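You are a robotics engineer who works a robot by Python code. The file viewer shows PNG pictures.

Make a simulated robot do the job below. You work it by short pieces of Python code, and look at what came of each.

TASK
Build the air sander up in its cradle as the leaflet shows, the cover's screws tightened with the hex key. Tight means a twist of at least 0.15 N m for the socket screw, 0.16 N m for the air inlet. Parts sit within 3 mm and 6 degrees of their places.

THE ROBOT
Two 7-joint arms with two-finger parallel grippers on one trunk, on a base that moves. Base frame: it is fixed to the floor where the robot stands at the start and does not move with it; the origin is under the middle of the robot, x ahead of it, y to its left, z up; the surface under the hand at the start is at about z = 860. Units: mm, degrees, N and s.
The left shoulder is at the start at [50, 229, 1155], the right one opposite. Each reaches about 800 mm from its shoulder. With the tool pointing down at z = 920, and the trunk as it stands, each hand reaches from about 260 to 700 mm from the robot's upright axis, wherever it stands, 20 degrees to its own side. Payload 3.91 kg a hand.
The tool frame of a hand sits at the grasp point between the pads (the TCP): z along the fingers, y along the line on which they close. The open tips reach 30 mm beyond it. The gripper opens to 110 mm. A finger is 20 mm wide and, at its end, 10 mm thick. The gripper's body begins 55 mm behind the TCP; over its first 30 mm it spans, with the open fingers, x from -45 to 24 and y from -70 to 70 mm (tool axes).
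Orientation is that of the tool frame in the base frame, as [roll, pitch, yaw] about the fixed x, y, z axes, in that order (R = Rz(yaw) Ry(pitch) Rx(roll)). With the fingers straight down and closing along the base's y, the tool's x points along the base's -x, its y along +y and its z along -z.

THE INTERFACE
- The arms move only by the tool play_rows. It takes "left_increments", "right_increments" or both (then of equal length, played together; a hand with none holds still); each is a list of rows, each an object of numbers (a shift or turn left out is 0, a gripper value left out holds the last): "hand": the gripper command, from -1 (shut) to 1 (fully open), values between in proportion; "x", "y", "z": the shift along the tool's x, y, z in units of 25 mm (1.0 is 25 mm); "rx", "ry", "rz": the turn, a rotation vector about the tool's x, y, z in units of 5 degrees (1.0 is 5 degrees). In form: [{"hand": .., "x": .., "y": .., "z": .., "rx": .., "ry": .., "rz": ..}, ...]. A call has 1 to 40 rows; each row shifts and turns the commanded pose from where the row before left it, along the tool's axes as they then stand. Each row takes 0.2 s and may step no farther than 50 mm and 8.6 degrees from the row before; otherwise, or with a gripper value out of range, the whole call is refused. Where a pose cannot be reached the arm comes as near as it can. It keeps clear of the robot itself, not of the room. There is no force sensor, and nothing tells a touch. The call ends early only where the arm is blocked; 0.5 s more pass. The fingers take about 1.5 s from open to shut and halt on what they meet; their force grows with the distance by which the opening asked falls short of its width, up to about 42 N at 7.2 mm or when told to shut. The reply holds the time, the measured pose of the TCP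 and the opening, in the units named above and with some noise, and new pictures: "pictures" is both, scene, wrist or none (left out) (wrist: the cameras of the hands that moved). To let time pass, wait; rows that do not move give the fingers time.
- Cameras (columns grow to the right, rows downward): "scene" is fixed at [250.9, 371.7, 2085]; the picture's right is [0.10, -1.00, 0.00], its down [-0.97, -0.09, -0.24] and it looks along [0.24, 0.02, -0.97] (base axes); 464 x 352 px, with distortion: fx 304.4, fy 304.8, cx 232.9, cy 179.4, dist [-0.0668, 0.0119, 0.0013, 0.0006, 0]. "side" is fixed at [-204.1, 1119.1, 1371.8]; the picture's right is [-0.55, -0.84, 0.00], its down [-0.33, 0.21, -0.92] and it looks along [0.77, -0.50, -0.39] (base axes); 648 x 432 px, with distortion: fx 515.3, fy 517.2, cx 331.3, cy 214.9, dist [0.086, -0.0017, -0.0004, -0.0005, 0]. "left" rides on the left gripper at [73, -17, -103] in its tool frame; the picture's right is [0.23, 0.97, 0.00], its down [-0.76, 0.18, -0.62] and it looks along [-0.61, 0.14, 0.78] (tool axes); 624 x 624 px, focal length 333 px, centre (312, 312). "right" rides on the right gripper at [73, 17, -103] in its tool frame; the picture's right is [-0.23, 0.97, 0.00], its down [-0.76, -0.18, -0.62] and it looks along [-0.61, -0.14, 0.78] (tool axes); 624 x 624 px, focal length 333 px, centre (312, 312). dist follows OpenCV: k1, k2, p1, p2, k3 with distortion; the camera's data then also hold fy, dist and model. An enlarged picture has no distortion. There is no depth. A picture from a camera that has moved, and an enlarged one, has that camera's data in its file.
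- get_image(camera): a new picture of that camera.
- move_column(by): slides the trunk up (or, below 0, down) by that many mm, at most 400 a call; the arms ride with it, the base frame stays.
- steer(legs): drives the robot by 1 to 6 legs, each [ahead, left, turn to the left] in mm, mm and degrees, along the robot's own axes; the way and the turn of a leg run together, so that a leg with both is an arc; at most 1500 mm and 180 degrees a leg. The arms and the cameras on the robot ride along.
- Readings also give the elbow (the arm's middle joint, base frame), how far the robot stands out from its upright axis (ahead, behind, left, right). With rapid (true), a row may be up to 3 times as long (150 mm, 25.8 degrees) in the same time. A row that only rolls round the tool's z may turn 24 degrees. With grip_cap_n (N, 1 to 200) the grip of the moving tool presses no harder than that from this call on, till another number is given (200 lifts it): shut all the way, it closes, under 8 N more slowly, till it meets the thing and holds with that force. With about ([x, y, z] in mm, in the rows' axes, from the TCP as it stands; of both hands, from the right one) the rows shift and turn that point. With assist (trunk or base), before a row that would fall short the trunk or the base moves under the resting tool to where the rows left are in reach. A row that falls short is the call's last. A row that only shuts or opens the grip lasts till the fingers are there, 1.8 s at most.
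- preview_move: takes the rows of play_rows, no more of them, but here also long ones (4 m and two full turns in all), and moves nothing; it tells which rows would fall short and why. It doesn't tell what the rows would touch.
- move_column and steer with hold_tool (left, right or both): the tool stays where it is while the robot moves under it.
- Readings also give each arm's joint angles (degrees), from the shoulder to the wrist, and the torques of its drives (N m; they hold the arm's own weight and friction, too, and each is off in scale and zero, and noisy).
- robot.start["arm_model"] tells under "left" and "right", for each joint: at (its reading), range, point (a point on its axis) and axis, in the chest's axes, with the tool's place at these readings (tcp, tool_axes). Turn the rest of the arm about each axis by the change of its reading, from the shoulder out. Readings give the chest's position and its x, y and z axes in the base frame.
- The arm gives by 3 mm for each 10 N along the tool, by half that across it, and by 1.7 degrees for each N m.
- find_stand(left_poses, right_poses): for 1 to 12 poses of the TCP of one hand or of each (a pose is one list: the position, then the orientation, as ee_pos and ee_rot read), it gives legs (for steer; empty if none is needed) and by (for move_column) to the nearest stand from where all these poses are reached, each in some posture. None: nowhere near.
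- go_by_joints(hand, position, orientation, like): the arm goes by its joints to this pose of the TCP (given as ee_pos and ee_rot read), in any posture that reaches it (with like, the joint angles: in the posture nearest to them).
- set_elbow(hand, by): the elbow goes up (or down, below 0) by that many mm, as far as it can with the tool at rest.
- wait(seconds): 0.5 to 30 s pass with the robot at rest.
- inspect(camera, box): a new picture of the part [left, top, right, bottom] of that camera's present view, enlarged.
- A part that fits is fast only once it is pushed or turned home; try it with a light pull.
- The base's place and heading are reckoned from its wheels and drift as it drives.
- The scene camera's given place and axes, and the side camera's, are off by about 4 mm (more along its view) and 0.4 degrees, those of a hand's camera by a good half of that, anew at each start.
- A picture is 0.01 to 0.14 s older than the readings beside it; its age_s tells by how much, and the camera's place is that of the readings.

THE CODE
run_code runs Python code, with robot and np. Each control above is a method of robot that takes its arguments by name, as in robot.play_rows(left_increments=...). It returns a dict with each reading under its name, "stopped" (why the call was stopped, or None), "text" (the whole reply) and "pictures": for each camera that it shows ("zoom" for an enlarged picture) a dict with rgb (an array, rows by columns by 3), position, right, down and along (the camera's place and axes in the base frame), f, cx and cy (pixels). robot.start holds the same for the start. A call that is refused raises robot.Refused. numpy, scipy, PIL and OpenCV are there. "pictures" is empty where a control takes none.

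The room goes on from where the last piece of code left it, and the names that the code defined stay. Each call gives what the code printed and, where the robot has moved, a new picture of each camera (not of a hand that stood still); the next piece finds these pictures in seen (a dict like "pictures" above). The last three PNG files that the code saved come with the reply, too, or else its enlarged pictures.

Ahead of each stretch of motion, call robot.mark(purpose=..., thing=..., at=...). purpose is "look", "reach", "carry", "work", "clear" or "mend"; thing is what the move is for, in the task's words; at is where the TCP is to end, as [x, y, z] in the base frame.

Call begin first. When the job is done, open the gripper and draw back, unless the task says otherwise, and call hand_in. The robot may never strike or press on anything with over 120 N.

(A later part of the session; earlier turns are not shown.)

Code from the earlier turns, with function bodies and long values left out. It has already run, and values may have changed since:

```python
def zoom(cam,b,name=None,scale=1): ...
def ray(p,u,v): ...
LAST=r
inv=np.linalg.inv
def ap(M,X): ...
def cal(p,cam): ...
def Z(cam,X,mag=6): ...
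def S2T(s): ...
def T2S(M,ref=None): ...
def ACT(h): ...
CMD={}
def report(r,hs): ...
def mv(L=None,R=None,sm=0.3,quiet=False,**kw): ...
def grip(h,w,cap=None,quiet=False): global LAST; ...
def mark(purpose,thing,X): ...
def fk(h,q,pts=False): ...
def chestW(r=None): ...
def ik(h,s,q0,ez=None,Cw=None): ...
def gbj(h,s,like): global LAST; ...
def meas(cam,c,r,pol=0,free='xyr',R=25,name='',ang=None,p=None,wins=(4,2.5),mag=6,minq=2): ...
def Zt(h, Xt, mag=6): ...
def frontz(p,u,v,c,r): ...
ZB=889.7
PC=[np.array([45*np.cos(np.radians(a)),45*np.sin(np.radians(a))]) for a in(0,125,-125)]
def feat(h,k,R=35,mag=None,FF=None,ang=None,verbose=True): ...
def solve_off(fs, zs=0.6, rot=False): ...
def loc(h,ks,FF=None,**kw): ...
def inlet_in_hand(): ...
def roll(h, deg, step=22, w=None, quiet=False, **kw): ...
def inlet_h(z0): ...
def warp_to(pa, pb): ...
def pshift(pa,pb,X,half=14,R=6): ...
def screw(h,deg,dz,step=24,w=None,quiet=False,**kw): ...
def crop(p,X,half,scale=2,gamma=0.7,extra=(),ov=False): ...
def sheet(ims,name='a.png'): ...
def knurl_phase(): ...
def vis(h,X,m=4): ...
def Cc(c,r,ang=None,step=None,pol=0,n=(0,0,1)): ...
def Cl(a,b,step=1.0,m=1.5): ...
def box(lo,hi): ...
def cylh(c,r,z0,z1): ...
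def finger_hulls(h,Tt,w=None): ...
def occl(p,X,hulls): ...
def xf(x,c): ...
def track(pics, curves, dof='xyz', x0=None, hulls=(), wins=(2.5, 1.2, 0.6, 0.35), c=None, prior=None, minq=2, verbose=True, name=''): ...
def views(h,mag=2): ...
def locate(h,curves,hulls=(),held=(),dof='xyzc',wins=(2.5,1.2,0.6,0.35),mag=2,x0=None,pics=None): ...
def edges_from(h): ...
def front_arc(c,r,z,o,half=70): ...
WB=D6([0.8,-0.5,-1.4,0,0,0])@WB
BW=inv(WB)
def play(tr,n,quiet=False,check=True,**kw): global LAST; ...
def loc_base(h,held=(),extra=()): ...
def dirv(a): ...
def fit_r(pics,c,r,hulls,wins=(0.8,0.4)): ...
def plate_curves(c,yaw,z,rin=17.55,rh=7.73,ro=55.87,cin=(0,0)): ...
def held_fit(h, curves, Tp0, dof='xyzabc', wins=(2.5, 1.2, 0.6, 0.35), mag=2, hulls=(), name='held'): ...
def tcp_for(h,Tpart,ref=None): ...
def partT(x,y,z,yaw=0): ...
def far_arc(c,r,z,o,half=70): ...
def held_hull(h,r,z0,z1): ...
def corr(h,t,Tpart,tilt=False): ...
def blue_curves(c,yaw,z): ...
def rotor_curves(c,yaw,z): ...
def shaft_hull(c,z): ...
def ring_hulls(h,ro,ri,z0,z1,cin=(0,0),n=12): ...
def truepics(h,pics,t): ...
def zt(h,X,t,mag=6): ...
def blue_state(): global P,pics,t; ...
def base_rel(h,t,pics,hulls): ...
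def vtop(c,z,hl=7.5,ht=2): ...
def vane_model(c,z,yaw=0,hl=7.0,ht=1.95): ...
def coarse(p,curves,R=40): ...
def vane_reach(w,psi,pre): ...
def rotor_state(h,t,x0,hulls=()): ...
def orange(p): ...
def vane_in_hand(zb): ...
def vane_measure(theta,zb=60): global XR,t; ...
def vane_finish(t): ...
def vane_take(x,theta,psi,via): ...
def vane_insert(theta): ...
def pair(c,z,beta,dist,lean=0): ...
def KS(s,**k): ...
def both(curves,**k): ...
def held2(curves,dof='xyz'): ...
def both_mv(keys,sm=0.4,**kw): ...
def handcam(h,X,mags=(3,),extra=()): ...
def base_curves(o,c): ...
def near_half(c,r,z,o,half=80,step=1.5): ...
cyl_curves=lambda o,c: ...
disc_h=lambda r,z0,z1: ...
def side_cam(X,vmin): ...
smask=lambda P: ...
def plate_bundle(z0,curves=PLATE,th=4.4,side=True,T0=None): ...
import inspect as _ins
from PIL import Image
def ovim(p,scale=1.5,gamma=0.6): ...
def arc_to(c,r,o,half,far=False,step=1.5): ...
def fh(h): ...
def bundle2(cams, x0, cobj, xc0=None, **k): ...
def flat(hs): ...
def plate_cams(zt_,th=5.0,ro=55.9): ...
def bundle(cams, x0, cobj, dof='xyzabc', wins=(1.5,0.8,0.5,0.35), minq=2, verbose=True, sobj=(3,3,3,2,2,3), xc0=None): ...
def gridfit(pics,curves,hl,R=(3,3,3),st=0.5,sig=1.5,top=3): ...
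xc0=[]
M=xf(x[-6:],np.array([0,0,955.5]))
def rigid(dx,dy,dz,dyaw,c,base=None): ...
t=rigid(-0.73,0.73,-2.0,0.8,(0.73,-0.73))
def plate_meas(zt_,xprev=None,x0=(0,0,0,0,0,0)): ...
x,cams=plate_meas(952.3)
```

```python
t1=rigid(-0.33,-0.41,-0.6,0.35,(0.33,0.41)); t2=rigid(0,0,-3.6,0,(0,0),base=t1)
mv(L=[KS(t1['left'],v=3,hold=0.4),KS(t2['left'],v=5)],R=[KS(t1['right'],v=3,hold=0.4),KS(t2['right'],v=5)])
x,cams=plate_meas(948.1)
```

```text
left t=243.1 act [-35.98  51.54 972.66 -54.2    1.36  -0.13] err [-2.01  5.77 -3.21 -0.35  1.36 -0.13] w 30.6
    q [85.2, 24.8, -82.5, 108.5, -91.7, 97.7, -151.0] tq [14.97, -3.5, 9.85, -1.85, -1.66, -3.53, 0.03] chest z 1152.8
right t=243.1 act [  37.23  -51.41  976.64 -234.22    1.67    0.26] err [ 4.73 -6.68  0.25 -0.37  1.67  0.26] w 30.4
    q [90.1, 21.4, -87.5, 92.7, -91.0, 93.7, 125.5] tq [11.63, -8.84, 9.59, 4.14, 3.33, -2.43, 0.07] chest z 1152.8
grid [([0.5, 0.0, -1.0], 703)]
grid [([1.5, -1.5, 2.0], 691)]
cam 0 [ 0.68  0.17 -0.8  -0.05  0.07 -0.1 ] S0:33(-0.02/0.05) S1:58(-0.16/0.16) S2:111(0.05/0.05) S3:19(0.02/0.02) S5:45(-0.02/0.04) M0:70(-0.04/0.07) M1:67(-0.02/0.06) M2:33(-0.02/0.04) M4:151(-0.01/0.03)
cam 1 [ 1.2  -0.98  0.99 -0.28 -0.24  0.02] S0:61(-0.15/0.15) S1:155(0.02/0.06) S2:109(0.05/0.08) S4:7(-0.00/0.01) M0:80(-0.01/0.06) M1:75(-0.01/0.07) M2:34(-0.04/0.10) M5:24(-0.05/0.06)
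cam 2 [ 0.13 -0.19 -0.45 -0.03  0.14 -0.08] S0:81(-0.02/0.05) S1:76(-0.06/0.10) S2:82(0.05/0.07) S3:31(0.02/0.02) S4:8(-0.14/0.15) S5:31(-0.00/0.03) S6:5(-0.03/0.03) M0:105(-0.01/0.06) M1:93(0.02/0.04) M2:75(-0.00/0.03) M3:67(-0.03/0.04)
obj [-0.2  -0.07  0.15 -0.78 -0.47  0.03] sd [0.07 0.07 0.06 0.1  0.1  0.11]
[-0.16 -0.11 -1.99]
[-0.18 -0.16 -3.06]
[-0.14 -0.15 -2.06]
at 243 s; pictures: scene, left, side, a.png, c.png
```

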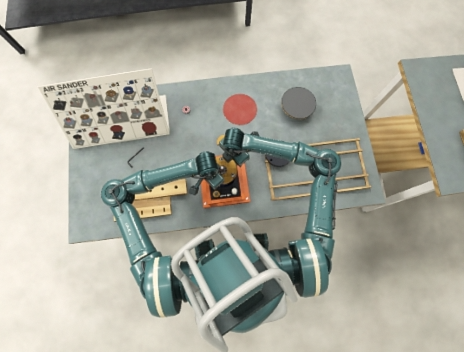

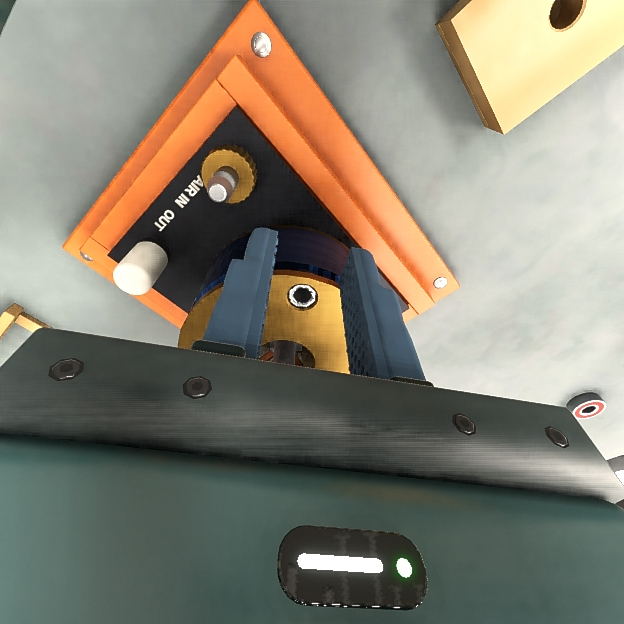

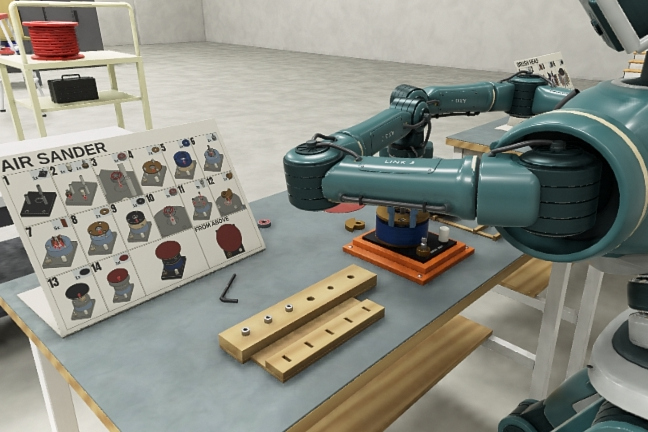

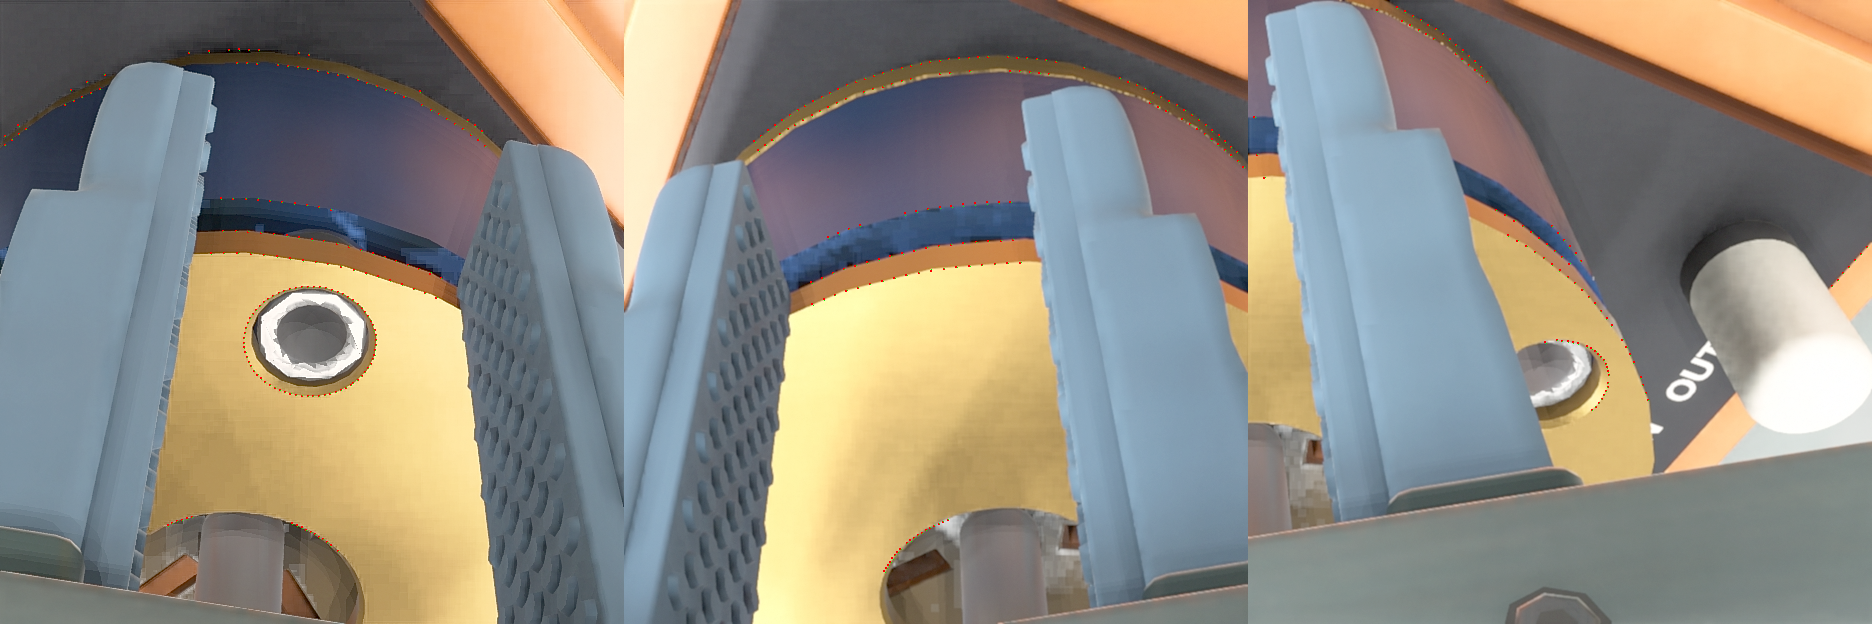

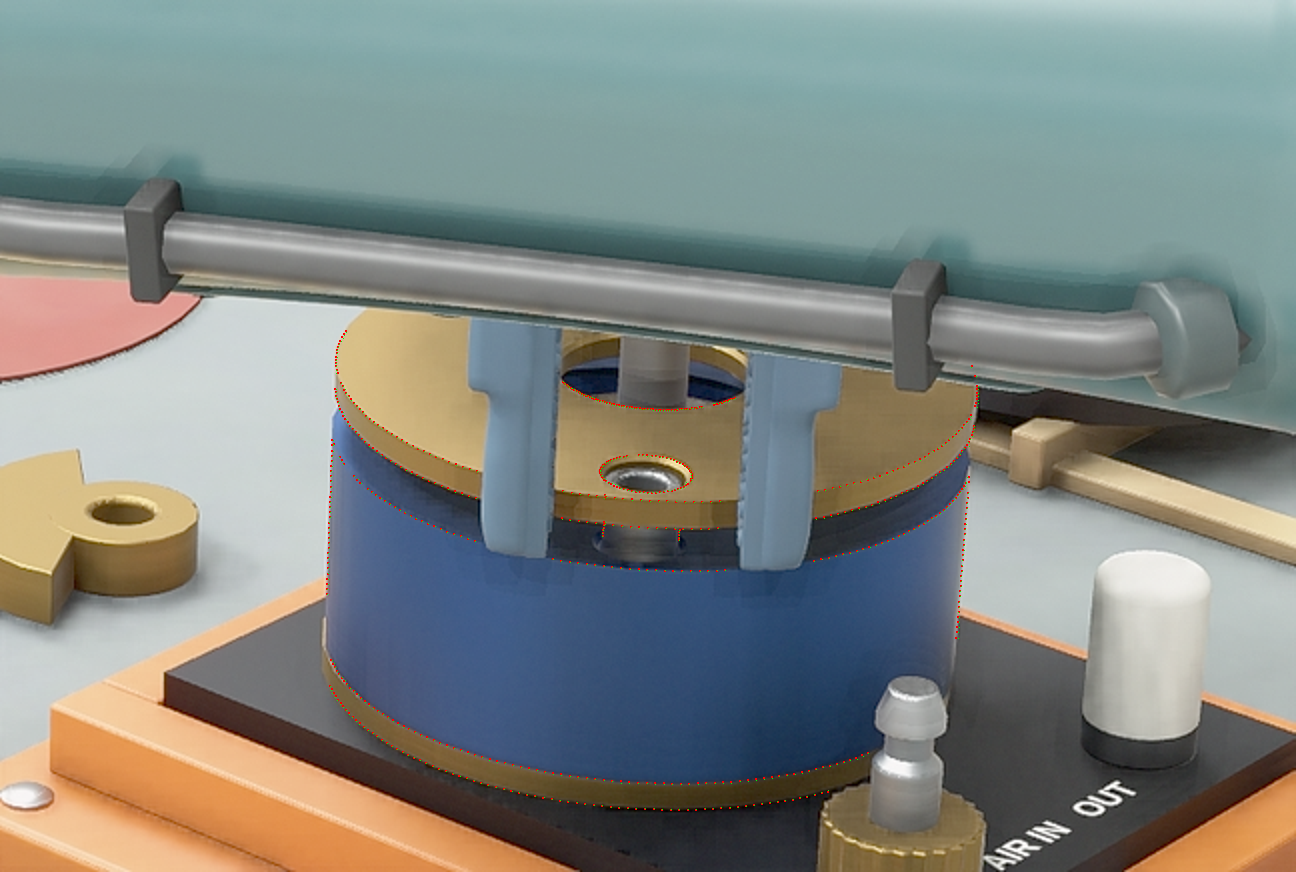

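```python
tl=CMD['left'].copy(); tr=CMD['right'].copy()
tl[2]-=6.2; tr[2]-=7.6
mv(L=[KS(tl,v=8)],R=[KS(tr,v=8)])
e=dirv(125)[:2]
mark('clear','upper brass plate',np.r_[tl[:2]+14*e,tl[2]])
tl2=tl.copy(); tr2=tr.copy(); tl2[:2]+=13*e; tr2[:2]-=13*e
mv(L=[KS(tl2,v=14)],R=[KS(tr2,v=14)])
x,cams=plate_meas(939.7)
```

```text
left t=244.7 act [-37.34  51.71 968.44 -54.25   1.14  -0.07] err [-3.37  5.94 -1.22 -0.4   1.14 -0.07] w 30.4
    q [84.7, 25.1, -82.9, 108.8, -92.4, 97.1, -151.0] tq [14.77, -3.33, 9.77, -1.19, -1.11, -2.86, 0.03] chest z 1152.8
right t=244.7 act [  38.55  -51.56  969.22 -234.2     1.71    0.18] err [ 6.05 -6.84  0.43 -0.35  1.71  0.18] w 30.4
    q [89.4, 21.4, -87.9, 92.7, -91.8, 92.9, 125.6] tq [11.2, -8.44, 9.3, 4.09, 3.2, -2.37, 0.07] chest z 1152.8
left t=246.4 act [-39.8   56.83 971.83 -53.96  -0.19  -0.02] err [ 1.63  0.41  2.17 -0.11 -0.19 -0.02] w 30.0
    q [84.6, 27.0, -82.4, 111.2, -92.7, 96.3, -150.4] tq [12.26, -0.63, 6.19, -0.17, 0.08, 0.08, -0.08] chest z 1152.8
right t=246.4 act [  40.57  -54.94  969.79 -233.85    0.22    0.13] err [0.62 0.44 1.   0.   0.22 0.13] w 29.8
    q [89.0, 22.3, -87.4, 92.0, -90.9, 92.4, 123.6] tq [13.56, -0.28, 7.25, -0.09, -0.01, 0.04, -0.01] chest z 1152.8
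grid [([1.0, -0.5, 1.0], 656)]
grid [([2.0, -1.5, 3.0], 569)]
cam 0 [ 1.01 -0.72  1.   -0.11  0.08 -0.03] S1:73(-0.05/0.10) S2:5(0.07/0.07) S5:43(0.02/0.02) M0:78(-0.00/0.06) M1:74(-0.01/0.06) M2:47(0.02/0.05) M4:143(-0.00/0.03)
cam 1 [ 0.41 -0.28  0.15 -0.18 -0.07  0.02] S0:47(-0.09/0.10) S1:31(0.10/0.10) S2:96(0.01/0.06) S4:7(-0.04/0.04) M0:89(-0.00/0.05) M1:76(-0.00/0.05) M2:57(-0.02/0.07) M5:21(-0.02/0.03)
cam 2 [ 0.28 -0.4  -0.55 -0.13  0.05  0.05] S0:83(0.03/0.04) S1:76(-0.08/0.12) S2:82(0.03/0.06) S3:31(0.00/0.01) S4:12(-0.16/0.19) S5:31(-0.00/0.04) S6:16(-0.22/0.27) M0:113(-0.01/0.05) M1:91(-0.01/0.03) M2:71(-0.02/0.03) M3:59(0.04/0.07)
obj [-0.05  0.28 -0.05  0.09  0.03 -0.26] sd [0.08 0.08 0.06 0.1  0.1  0.11]
[ -0.05   0.09 -10.98]
[  0.11   0.4  -10.88]
[ -0.22   0.4  -10.99]
at 246 s; pictures: scene, right, left, side, a.png, c.png
```

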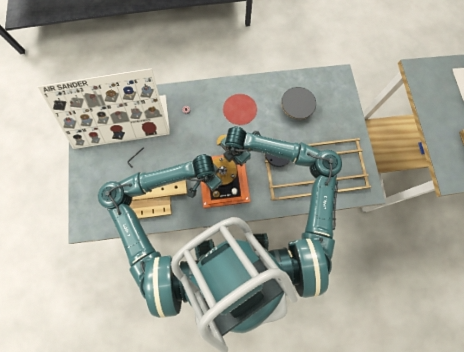

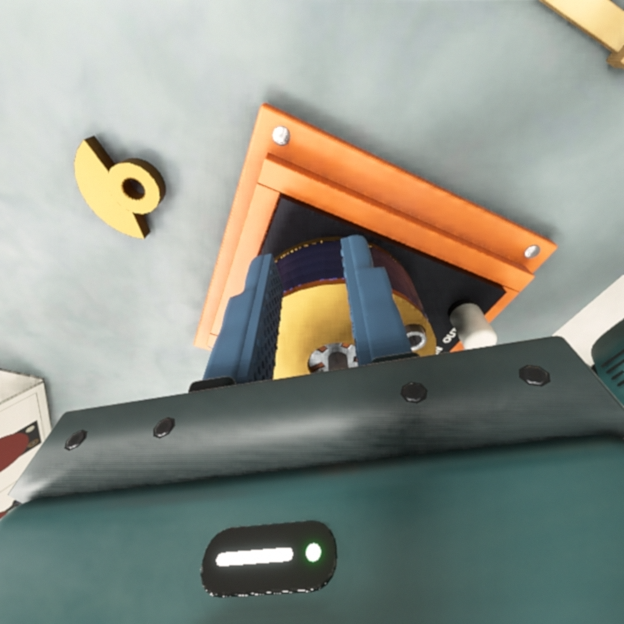

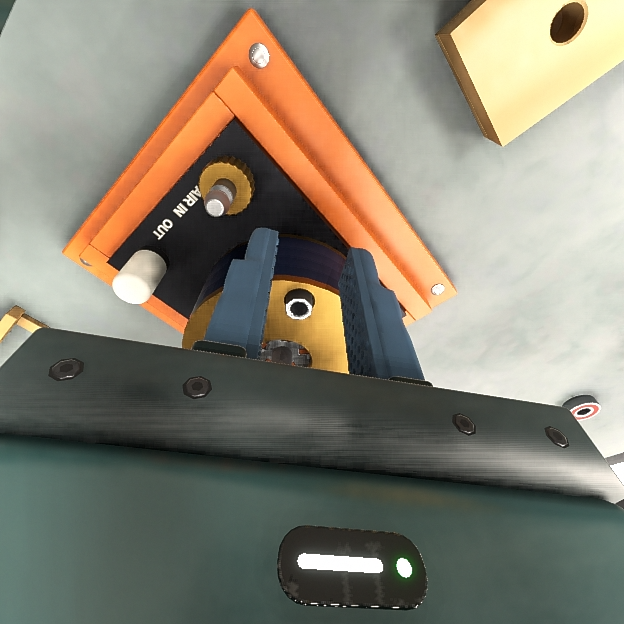

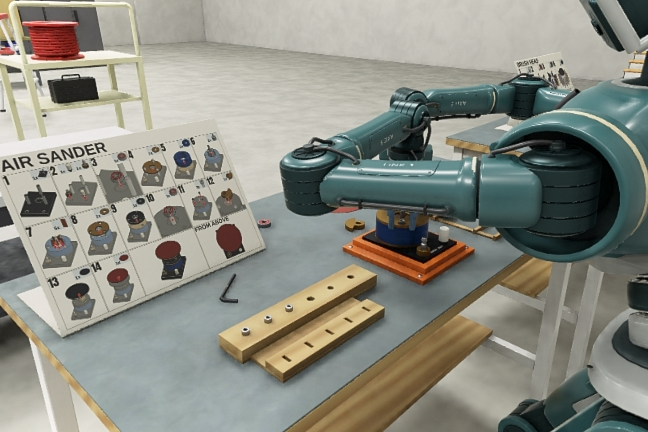

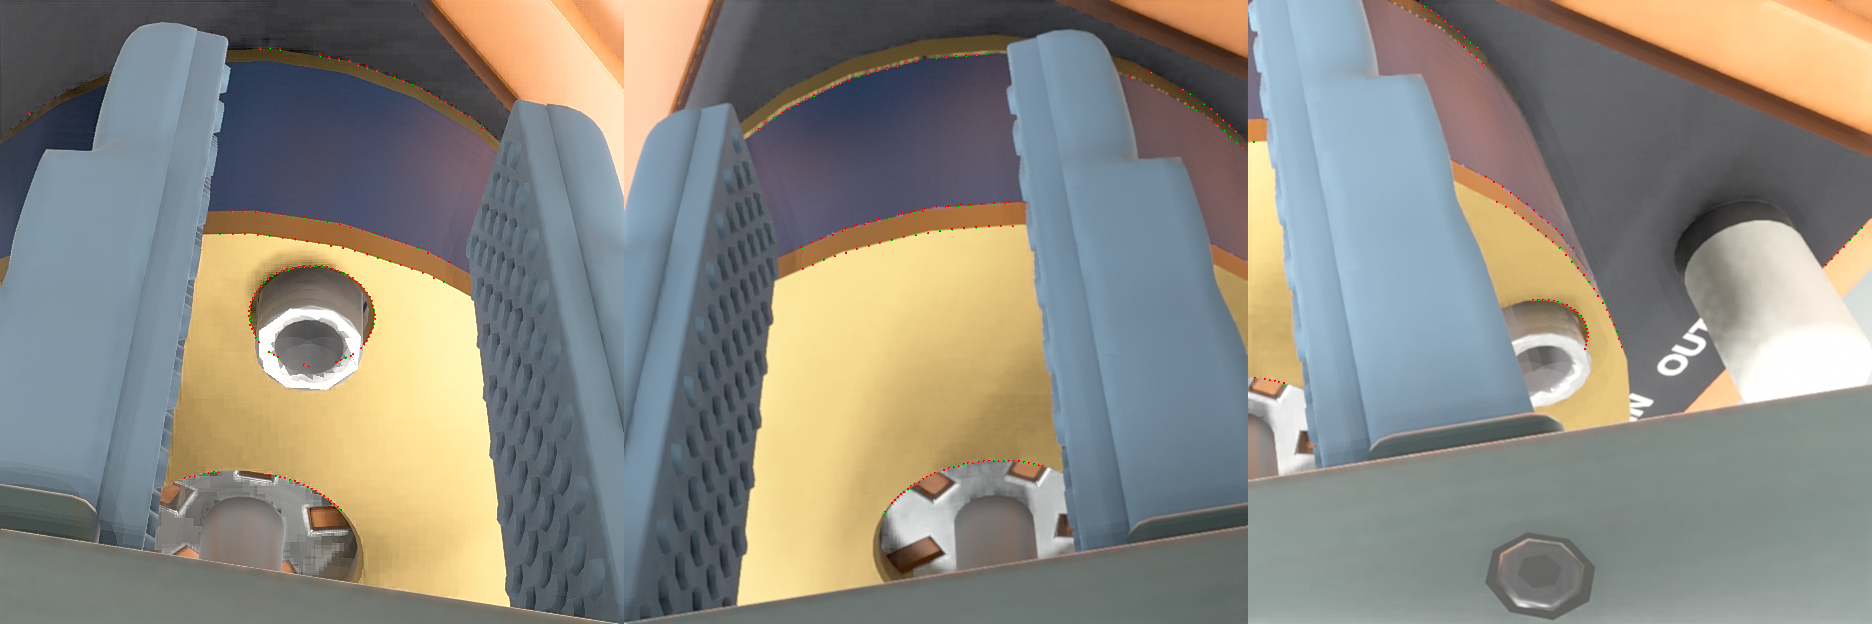

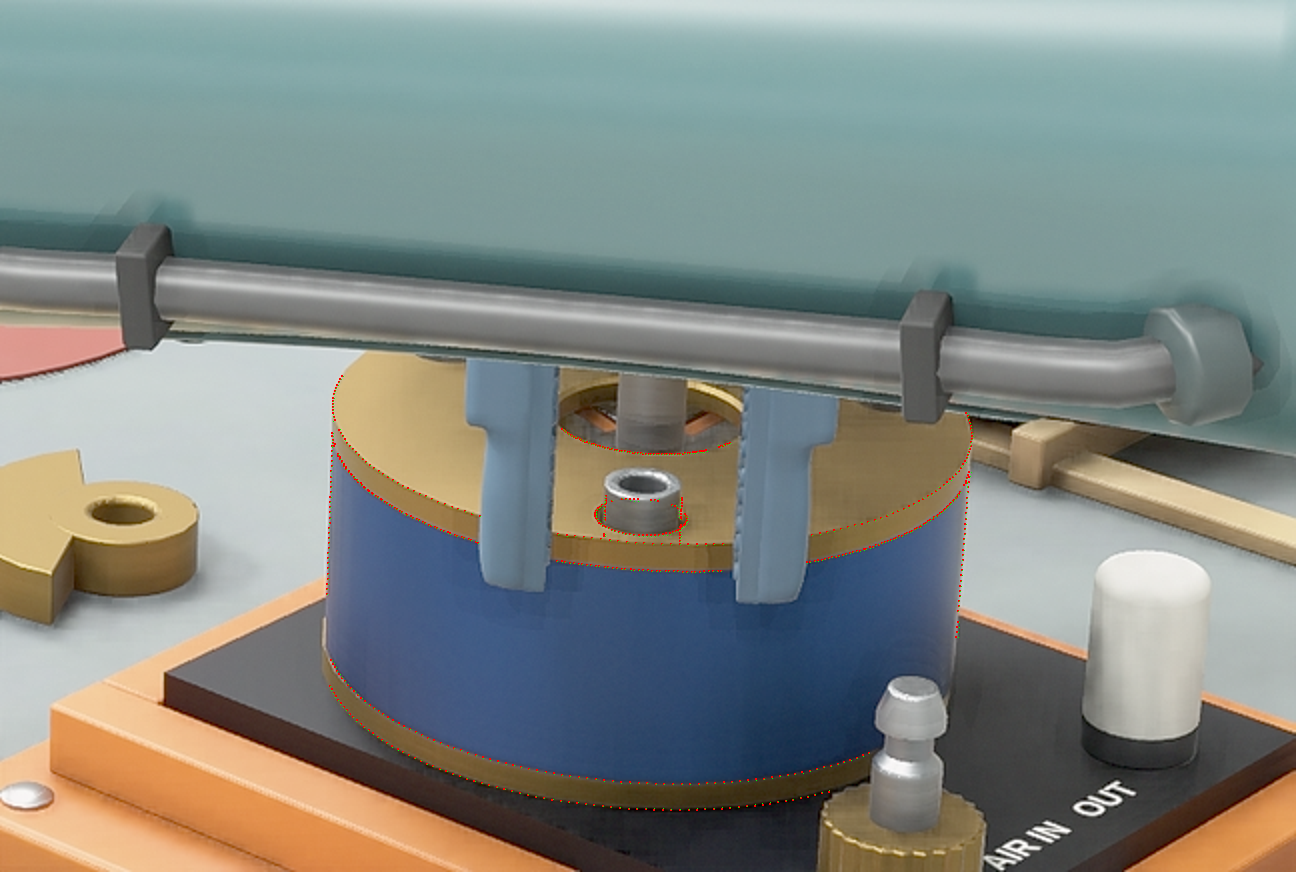

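```python
print(LAST.keys()); print({k:(v if k not in('pictures','text') else None) for k,v in LAST.items()})
print(BW,WB)
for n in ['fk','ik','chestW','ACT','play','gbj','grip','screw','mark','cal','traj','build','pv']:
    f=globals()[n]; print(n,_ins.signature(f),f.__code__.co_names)
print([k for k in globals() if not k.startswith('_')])
```

```text
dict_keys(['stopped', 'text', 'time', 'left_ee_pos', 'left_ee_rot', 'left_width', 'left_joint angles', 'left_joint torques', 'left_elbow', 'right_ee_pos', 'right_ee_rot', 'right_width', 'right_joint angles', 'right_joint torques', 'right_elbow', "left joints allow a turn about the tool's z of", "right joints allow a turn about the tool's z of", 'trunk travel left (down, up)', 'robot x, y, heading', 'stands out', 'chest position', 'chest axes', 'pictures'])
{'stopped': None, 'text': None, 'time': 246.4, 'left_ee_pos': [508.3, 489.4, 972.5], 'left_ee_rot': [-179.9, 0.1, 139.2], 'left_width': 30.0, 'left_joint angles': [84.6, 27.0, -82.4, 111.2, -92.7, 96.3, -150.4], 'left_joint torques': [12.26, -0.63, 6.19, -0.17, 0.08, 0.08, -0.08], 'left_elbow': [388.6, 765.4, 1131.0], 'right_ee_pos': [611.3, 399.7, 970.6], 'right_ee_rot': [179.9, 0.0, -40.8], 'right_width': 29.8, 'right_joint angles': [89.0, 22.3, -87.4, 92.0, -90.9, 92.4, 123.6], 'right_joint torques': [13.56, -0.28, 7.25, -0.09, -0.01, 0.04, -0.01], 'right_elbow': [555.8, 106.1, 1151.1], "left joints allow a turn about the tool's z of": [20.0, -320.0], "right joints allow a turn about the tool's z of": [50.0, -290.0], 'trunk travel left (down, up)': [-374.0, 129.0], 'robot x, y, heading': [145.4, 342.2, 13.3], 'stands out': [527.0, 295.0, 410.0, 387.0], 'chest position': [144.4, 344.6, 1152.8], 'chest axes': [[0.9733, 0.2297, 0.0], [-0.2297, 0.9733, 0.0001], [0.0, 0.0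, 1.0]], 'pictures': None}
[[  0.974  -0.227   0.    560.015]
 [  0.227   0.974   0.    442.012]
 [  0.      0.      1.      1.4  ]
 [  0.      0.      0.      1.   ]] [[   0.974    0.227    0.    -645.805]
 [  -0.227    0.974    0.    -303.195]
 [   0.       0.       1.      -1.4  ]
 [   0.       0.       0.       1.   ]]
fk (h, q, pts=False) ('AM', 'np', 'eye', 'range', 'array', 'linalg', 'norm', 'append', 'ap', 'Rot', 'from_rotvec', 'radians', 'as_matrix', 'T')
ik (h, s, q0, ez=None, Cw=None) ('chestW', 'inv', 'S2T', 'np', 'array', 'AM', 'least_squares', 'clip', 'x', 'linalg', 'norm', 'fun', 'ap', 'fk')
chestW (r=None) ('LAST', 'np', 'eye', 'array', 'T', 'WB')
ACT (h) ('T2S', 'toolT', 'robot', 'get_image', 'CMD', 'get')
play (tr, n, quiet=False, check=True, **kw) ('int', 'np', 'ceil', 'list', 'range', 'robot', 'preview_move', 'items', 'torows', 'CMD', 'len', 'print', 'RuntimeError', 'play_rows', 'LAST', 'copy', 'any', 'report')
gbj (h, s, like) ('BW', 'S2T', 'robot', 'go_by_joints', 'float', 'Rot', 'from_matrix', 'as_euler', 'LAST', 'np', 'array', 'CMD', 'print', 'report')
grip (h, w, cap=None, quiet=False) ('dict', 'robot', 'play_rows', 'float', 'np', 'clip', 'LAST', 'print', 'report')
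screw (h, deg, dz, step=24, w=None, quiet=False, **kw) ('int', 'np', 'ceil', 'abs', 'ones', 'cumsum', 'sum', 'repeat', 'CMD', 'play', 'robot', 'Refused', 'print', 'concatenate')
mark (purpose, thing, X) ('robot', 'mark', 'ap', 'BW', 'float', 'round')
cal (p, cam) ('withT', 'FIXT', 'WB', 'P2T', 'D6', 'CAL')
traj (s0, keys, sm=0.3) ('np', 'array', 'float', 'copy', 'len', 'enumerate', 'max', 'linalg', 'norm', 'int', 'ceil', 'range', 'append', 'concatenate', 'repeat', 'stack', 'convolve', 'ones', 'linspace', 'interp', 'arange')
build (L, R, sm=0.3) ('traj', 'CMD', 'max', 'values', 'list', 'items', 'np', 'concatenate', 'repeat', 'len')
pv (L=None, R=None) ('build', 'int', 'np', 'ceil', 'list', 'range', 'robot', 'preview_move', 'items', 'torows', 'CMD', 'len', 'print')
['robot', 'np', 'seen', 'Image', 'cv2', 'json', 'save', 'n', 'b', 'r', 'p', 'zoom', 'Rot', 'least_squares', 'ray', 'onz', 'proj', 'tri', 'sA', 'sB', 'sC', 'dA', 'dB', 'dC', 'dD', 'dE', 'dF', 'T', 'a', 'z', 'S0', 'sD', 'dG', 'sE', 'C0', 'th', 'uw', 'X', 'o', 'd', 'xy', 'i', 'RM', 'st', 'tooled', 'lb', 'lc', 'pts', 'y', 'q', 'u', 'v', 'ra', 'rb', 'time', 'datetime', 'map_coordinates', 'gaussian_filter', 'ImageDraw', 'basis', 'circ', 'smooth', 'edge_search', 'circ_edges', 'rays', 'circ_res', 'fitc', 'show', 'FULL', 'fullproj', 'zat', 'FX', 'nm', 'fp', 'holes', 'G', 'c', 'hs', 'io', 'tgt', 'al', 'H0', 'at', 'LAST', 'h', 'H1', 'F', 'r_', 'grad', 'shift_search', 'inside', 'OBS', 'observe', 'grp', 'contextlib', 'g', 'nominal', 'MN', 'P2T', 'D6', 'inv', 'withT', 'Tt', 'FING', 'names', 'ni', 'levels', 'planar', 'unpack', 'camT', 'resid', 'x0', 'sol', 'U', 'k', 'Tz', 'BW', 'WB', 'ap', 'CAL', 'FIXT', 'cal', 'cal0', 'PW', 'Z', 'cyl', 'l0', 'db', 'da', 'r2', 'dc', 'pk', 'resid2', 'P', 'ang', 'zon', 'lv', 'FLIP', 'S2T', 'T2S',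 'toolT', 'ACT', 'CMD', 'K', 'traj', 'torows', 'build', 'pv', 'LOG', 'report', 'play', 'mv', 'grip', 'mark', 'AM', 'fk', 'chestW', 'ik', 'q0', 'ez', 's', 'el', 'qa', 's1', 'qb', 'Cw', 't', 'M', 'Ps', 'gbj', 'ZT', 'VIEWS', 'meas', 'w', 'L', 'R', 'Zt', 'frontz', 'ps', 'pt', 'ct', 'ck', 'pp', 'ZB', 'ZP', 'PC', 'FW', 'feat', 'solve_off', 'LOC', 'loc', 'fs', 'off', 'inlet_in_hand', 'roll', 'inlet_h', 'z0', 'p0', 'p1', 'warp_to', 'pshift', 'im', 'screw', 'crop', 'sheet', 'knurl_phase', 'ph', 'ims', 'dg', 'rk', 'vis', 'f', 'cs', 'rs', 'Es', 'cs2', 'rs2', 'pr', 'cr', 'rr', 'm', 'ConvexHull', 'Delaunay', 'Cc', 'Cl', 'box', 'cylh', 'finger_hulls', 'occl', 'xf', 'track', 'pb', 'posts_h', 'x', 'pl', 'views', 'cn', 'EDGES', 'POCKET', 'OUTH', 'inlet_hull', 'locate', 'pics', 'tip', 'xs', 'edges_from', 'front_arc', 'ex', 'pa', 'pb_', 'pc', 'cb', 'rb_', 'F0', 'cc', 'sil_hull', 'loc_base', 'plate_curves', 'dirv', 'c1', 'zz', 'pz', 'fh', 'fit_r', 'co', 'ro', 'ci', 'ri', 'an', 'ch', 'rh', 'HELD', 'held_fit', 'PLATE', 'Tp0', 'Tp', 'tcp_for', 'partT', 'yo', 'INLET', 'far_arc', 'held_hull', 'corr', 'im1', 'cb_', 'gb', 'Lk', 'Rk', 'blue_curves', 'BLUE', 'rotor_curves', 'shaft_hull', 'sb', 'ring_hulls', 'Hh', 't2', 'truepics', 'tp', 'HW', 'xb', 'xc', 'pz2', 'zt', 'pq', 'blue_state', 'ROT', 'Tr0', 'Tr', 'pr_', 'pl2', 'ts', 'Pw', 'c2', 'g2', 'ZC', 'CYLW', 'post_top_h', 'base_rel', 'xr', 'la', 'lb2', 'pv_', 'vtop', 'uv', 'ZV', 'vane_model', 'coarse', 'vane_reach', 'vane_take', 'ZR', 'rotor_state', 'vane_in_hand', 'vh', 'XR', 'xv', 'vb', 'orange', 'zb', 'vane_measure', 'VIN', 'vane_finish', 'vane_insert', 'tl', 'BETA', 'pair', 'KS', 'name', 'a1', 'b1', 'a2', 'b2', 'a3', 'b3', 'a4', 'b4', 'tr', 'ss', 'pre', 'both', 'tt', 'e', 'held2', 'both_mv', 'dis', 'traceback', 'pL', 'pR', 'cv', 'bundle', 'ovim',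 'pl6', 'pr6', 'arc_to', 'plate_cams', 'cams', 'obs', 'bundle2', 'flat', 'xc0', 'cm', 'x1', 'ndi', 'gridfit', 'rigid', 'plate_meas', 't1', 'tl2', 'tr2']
at 246 s; pictures: none, as the robot has not moved
```

```python
p=cal(zoom('side',[432,200,648,432]),'side'); Image.fromarray(p['rgb']).resize((int(p['rgb'].shape[1]*2),int(p['rgb'].shape[0]*2))).save('a.png')
p2=cal(zoom('scene',[140,170,340,352]),'scene'); Image.fromarray(p2['rgb']).resize((int(p2['rgb'].shape[1]*2.5),int(p2['rgb'].shape[0]*2.5))).save('b.png')
Cw0=chestW(); print(Cw0)
qL=np.array(LAST['left_joint angles']); qR=np.array(LAST['right_joint angles'])
print(ik('left',CMD['left'],qL))
for h in ('left','right'): print([j['range'] for j in robot.start['arm_model'][h]['joints']] if 'joints' in robot.start['arm_model'][h] else robot.start['arm_model'][h])
print(pair((60,-240),903,125,64))
```

```text
[[   1.      -0.003    0.    -426.878]
 [   0.003    1.       0.      -0.422]
 [   0.       0.       1.    1151.4  ]
 [   0.       0.       0.       1.   ]]
(array([  84.582,   26.691,  -82.54 ,  111.235,  -92.722,   96.416, -149.924]), np.float64(1.033583491237944e-06), array([ -92.864,  350.873, 1127.087]))
{'at': [8.02, 114.6, 22.82, 128.02, -51.42, 97.02, -136.18], 'range': [[-66.0, 170.0], [-23.0, 147.0], [-147.0, 147.0], [2.0, 144.0], [-164.0, 164.0], [-115.0, 115.0], [-172.0, 172.0]], 'point': [[50.0, 164.6, 0.0], [50.0, 229.0, 0.0], [44.6, 313.6, 38.3], [49.3, 507.6, 137.4], [127.7, 454.0, 161.5], [273.8, 313.8, 186.5], [273.8, 313.8, 131.5]], 'axis': [[0.0, -1.0, 0.0], [0.9902, 0.0, 0.1395], [0.0581, -0.9092, -0.4123], [0.5009, 0.3838, -0.7758], [-0.7161, 0.6872, -0.1224], [0.6924, 0.7215, 0.0001], [-0.0002, 0.0001, 1.0]], 'slides': [False, False, False, False, False, False, False], 'tcp': [273.9, 313.8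, -3.5], 'tool_axes': [[-1.0, 0.0, -0.0002], [0.0, 1.0, -0.0001], [0.0002, -0.0001, -1.0]]}
{'at': [99.74, 8.17, -71.61, 86.31, -81.09, 110.11, -98.7], 'range': [[-66.0, 170.0], [-23.0, 147.0], [-147.0, 147.0], [2.0, 144.0], [-164.0, 164.0], [-115.0, 115.0], [-172.0, 172.0]], 'point': [[50.0, -164.6, 0.0], [50.0, -229.0, 0.0], [140.7, -242.2, 15.6], [354.0, -254.3, 58.6], [387.0, -169.2, 94.5], [416.1, 20.1, 164.6], [416.1, 20.1, 109.6]], 'axis': [[0.0, -1.0, 0.0], [0.1691, 0.0, -0.9856], [0.9756, -0.1422, 0.1674], [-0.2047, -0.3123, 0.9277], [0.1422, 0.9282, 0.3439], [-0.9885, 0.1515, -0.0001], [0.0001, 0.0, -1.0]], 'slides': [False, False, False, False, False, False, False], 'tcp': [416.1, 20.1, -25.4], 'tool_axes': [[-1.0, 0.0002, -0.0001], [0.0002, 1.0, 0.0], [0.0001, 0.0, -1.0]]}
(array([  23.291, -187.574,  903.   ,  -55.   ,    0.   ,    0.   ]), array([  96.709, -292.426,  903.   , -235.   ,    0.   ,    0.   ]))
at 246 s; pictures: a.png, b.png
```

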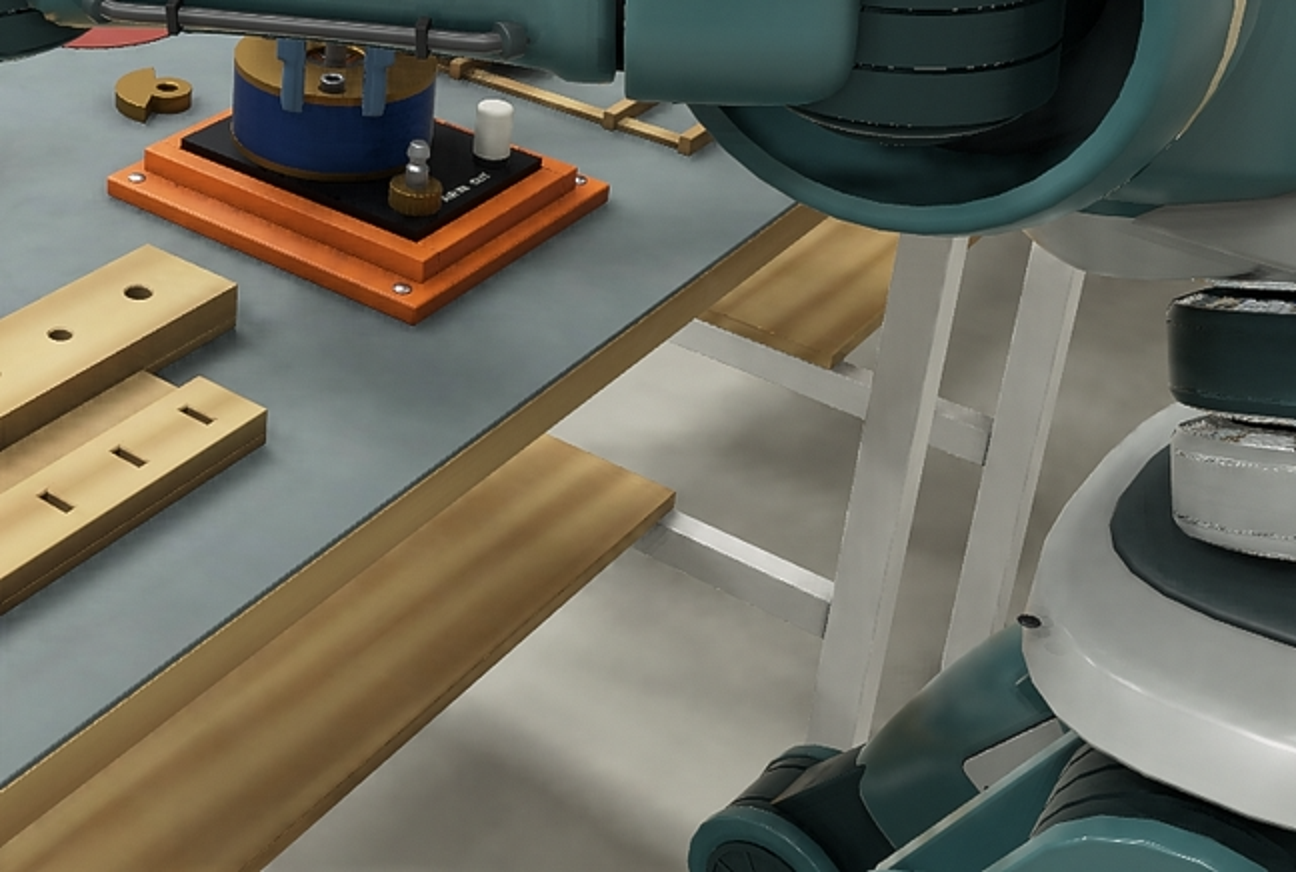

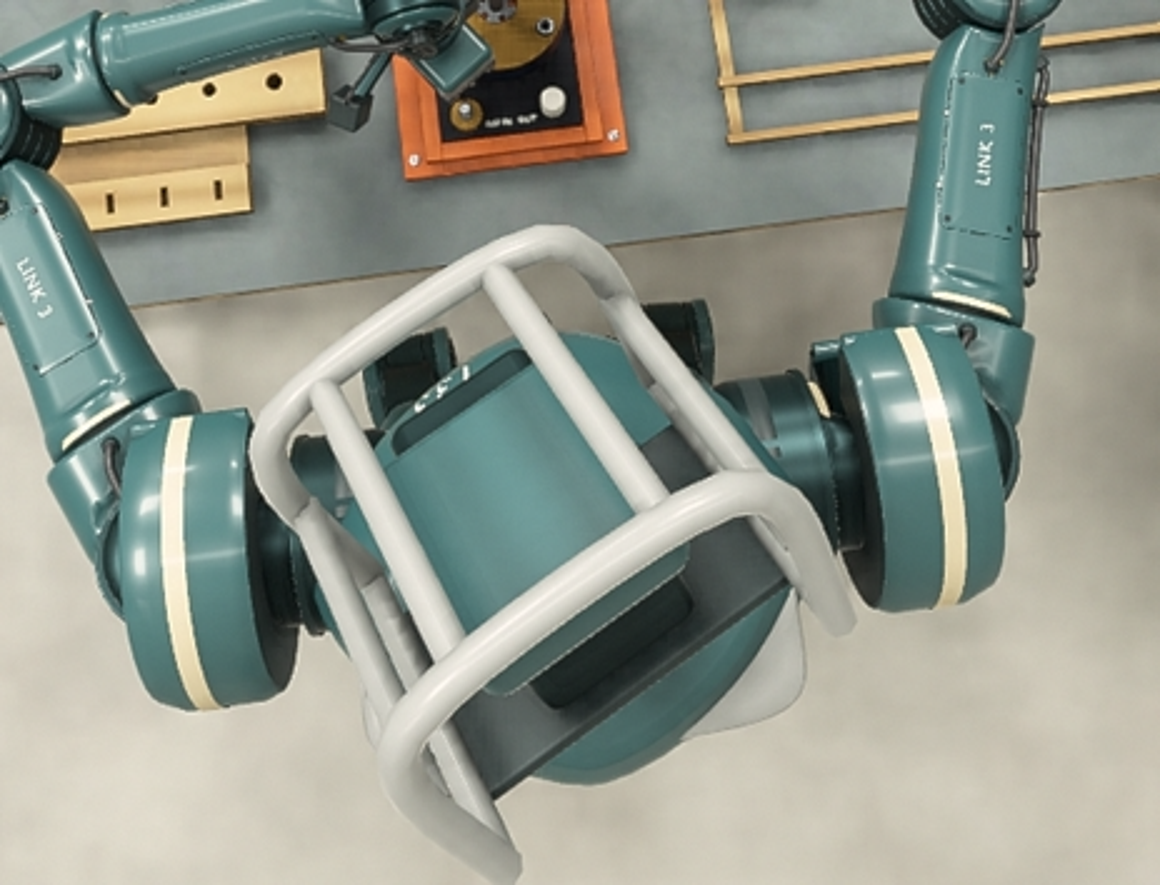

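```python
def onw(p,u,v,w):
    rr_=ray(p,u,v); 
    if isinstance(rr_,tuple): o,d=rr_
    else: o,d=np.array(p['position']),rr_
    return o+d*(w-o[1])/d[1]
for nm,(u,v) in dict(pelvis=(1020,620),pelvis2=(1045,540),pelvis3=(1120,440),knee=(690,850),waist=(1170,320),chest=(1025,235)).items():
    print(nm,[onw(p,u/2,v/2,w).round(0).tolist() for w in (-100,0,60,120)])
def reach(du,dw,items,dz=0):
    Cw=Cw0.copy(); Cw[0,3]+=du; Cw[1,3]+=dw; Cw[2,3]+=dz
    for nm,h,s in items:
        q,e_,el=ik(h,np.array(s,float),qL if h=='left' else qR,Cw=Cw)
        print('  ',nm,h,q.round(0),'err %.1f'%e_,el.round(0))
a,b=pair((60,-240),903,125,57); a2,b2=pair((60,-240),1030,125,57)
items=[('cover','left',a),('cover','right',b),('coverup','left',a2),('coverup','right',b2),('brg','left',[313,126,890,0,0,0]),('brg10','left',[313,126,890,0,-10,0]),('brg10b','left',[313,126,890,0,10,0]),('brgR','right',[313,126,890,0,10,0])]
for du,dw in ((85,-45),(90,-70)):
    print(du,dw); reach(du,dw,items)
print(S2T([0,0,0,0,10,0]))
```

```text
pelvis [[-376.0, -100.0, 706.0], [-399.0, 0.0, 777.0], [-413.0, 60.0, 819.0], [-427.0, 120.0, 862.0]]
pelvis2 [[-379.0, -100.0, 757.0], [-402.0, 0.0, 823.0], [-416.0, 60.0, 862.0], [-429.0, 120.0, 901.0]]
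pelvis3 [[-400.0, -100.0, 827.0], [-421.0, 0.0, 885.0], [-434.0, 60.0, 920.0], [-446.0, 120.0, 954.0]]
knee [[-227.0, -100.0, 448.0], [-266.0, 0.0, 547.0], [-290.0, 60.0, 606.0], [-314.0, 120.0, 665.0]]
waist [[-409.0, -100.0, 896.0], [-428.0, 0.0, 947.0], [-440.0, 60.0, 977.0], [-452.0, 120.0, 1008.0]]
chest [[-340.0, -100.0, 915.0], [-367.0, 0.0, 964.0], [-383.0, 60.0, 993.0], [-400.0, 120.0, 1022.0]]
85 -45
   cover left [  79.  -11.  -90.   79. -101.   90. -146.] err 0.0 [   3.  106. 1096.]
   cover right [ 83.  55. -92. 109. -96.  84. 109.] err 0.0 [ -98. -516. 1126.]
   coverup left [  95.  -11.  -82.   78.  -87.   97. -145.] err 0.0 [   6.  104. 1180.]
   coverup right [ 94.  55. -82. 108. -84. 100. 109.] err 0.0 [ -96. -515. 1167.]
   brg left [  83.   -2.  -89.    8.  -92.   83. -171.] err 0.7 [  15.  154. 1115.]
   brg10 left [  81.   16.  -85.   44. -102.   76. -151.] err 0.0 [   7.  250. 1105.]
   brg10b left [  84.   -2.  -98.    8.  -81.   87. -171.] err 22.8 [  15.  156. 1116.]
   brgR right [  83.  -23. -147.    6.  -11.   61.  172.] err 145.2 [ -15. -142. 1099.]
90 -70
   cover left [  79.   -6.  -90.   85. -101.   91. -144.] err 0.0 [  13.  107. 1094.]
   cover right [ 83.  52. -92. 110. -97.  85. 113.] err 0.0 [ -81. -530. 1124.]
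   coverup left [  96.   -6.  -83.   85.  -85.   96. -143.] err 0.0 [  17.  105. 1185.]
   coverup right [ 96.  52. -84. 109. -83.  98. 114.] err 0.0 [ -79. -529. 1174.]
   brg left [  82.    8.  -85.   23.  -97.   84. -165.] err 0.0 [  20.  184. 1111.]
   brg10 left [  81.   20.  -85.   48. -103.   77. -151.] err 0.0 [   6.  248. 1104.]
   brg10b left [  83.    2.  -90.    9.  -90.   89. -172.] err 18.4 [  21.  148. 1115.]
   brgR right [  84.  -23. -147.   11.   -7.   57.  172.] err 153.2 [  -9. -167. 1106.]
[[-0.985  0.    -0.174  0.   ]
 [ 0.     1.     0.     0.   ]
 [ 0.174  0.    -0.985  0.   ]
 [ 0.     0.     0.     1.   ]]
at 246 s; pictures: none, as the robot has not moved
```

```python
a,b=pair((0,0),1040,125,76)
mark('clear','upper brass plate',a[:3])
mv(L=[KS(a,v=120)],R=[KS(b,v=120)],quiet=True)
def steer(legs,**k):
    before={h:ACT(h) for h in ('left','right')}; c0=chestW()
    r=robot.steer(legs=legs,**k); LAST.update(r)
    print(r['stopped'],r['robot x, y, heading'],r['stands out'],r['time'])
    c1=chestW(); D=c1@inv(c0); print('chest',c1[:3,3].round(1),np.degrees(np.arctan2(c1[1,0],c1[0,0])).round(2))
    for h in ('left','right'):
        cm=T2S(D@S2T(CMD[h]),ref=CMD[h]); cm[2]=CMD[h][2]; cm[4:]=CMD[h][4:]
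        CMD[h]=cm; print(h,'cmd',cm.round(1),'act',ACT(h).round(1))
    return r
mark('reach','cover',np.array([a[0]+90,a[1]-70,1040]))
r=steer([[90,-70,0]])
```

```text
None [253.4, 296.3, 13.4] [531.0, 295.0, 414.0, 392.0] 249.6
chest [-331.5  -72.  1158.7] 0.09
left cmd [  52.1  -10.2 1040.   -55.1    0.     0. ] act [  49.9   -7.7 1040.9  -55.4   -0.1    0.3]
right cmd [ 139.2 -134.7 1040.  -235.1    0.     0. ] act [ 139.  -134.7 1039.6 -234.9    0.2   -0. ]
at 250 s; pictures: scene, right, left, side
```

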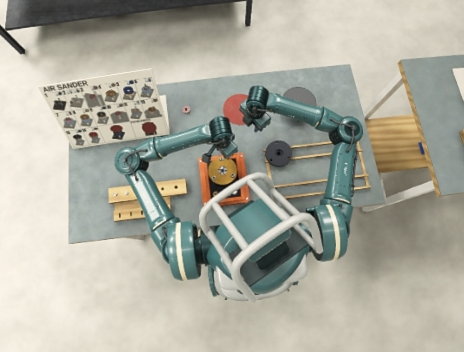

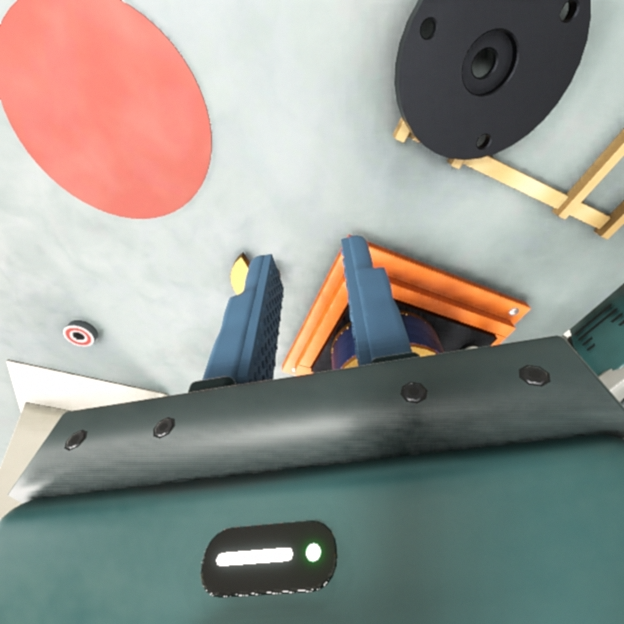

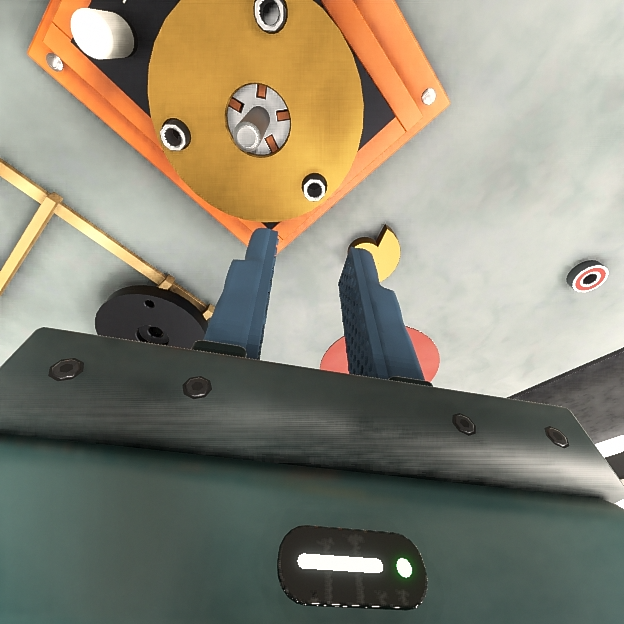

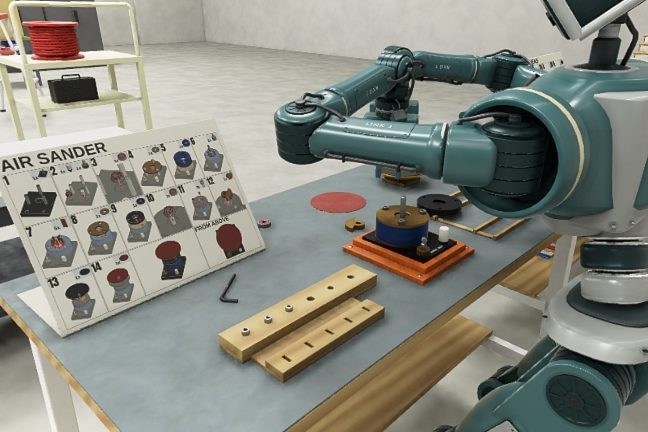

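```python
ZU=939.65; ZPT=945.65
def stack_curves():
    return [Cc((-0.05,0.2,ZU),55.9),Cc((-0.05,0.2,ZU),17.55)]+[Cc((*pc,ZPT),6.3) for pc in PC]
def allpics(h,Xs,mag):
    return [Z(h,np.array(X,float),mag) for X in Xs]
pl=allpics('left',[(0,0,940)],2)
g=gridfit(pl,stack_curves(),fh('left'),R=(9,9,3),st=1.0,sig=2)
cm=dict(pics=allpics('left',[(0,0,940),(-26,37,940),(-26,-37,940),(45,0,940)],4)+pl,static=stack_curves()+list(edges_from('left')),moving=[],hs=flat(fh('left')+[cylh((0,0),7,934,983)]),hm=[],sig=(9,9,9,0.15,0.15,1),c=np.array([0,0,940.]))
x,obs=bundle([cm],np.zeros(6),np.zeros(3),dof='',wins=(1.2,0.8,0.5,0.35),xc0=[np.r_[g,0,0,0]])
sheet([ovim(p,1) for p in cm['pics'][:3]],'a.png'); sheet([ovim(p,1) for p in cm['pics'][3:]],'b.png')
xL=x[:6].copy()
```

```text
grid [([1.0, 0.0, 0.0], 1102), ([1.0, 0.0, -1.0], 1093), ([1.0, 0.0, 1.0], 1073)]
cam 0 [ 0.83  0.11  0.09 -0.1  -0.01  0.01] S0:362(-0.03/0.07) S1:490(0.02/0.02) S2:89(-0.02/0.14) S3:54(0.08/0.14) S4:114(0.01/0.09) S5:78(0.03/0.05) S6:60(0.27/0.27) S7:19(-0.06/0.20)
at 250 s; pictures: a.png, b.png
```

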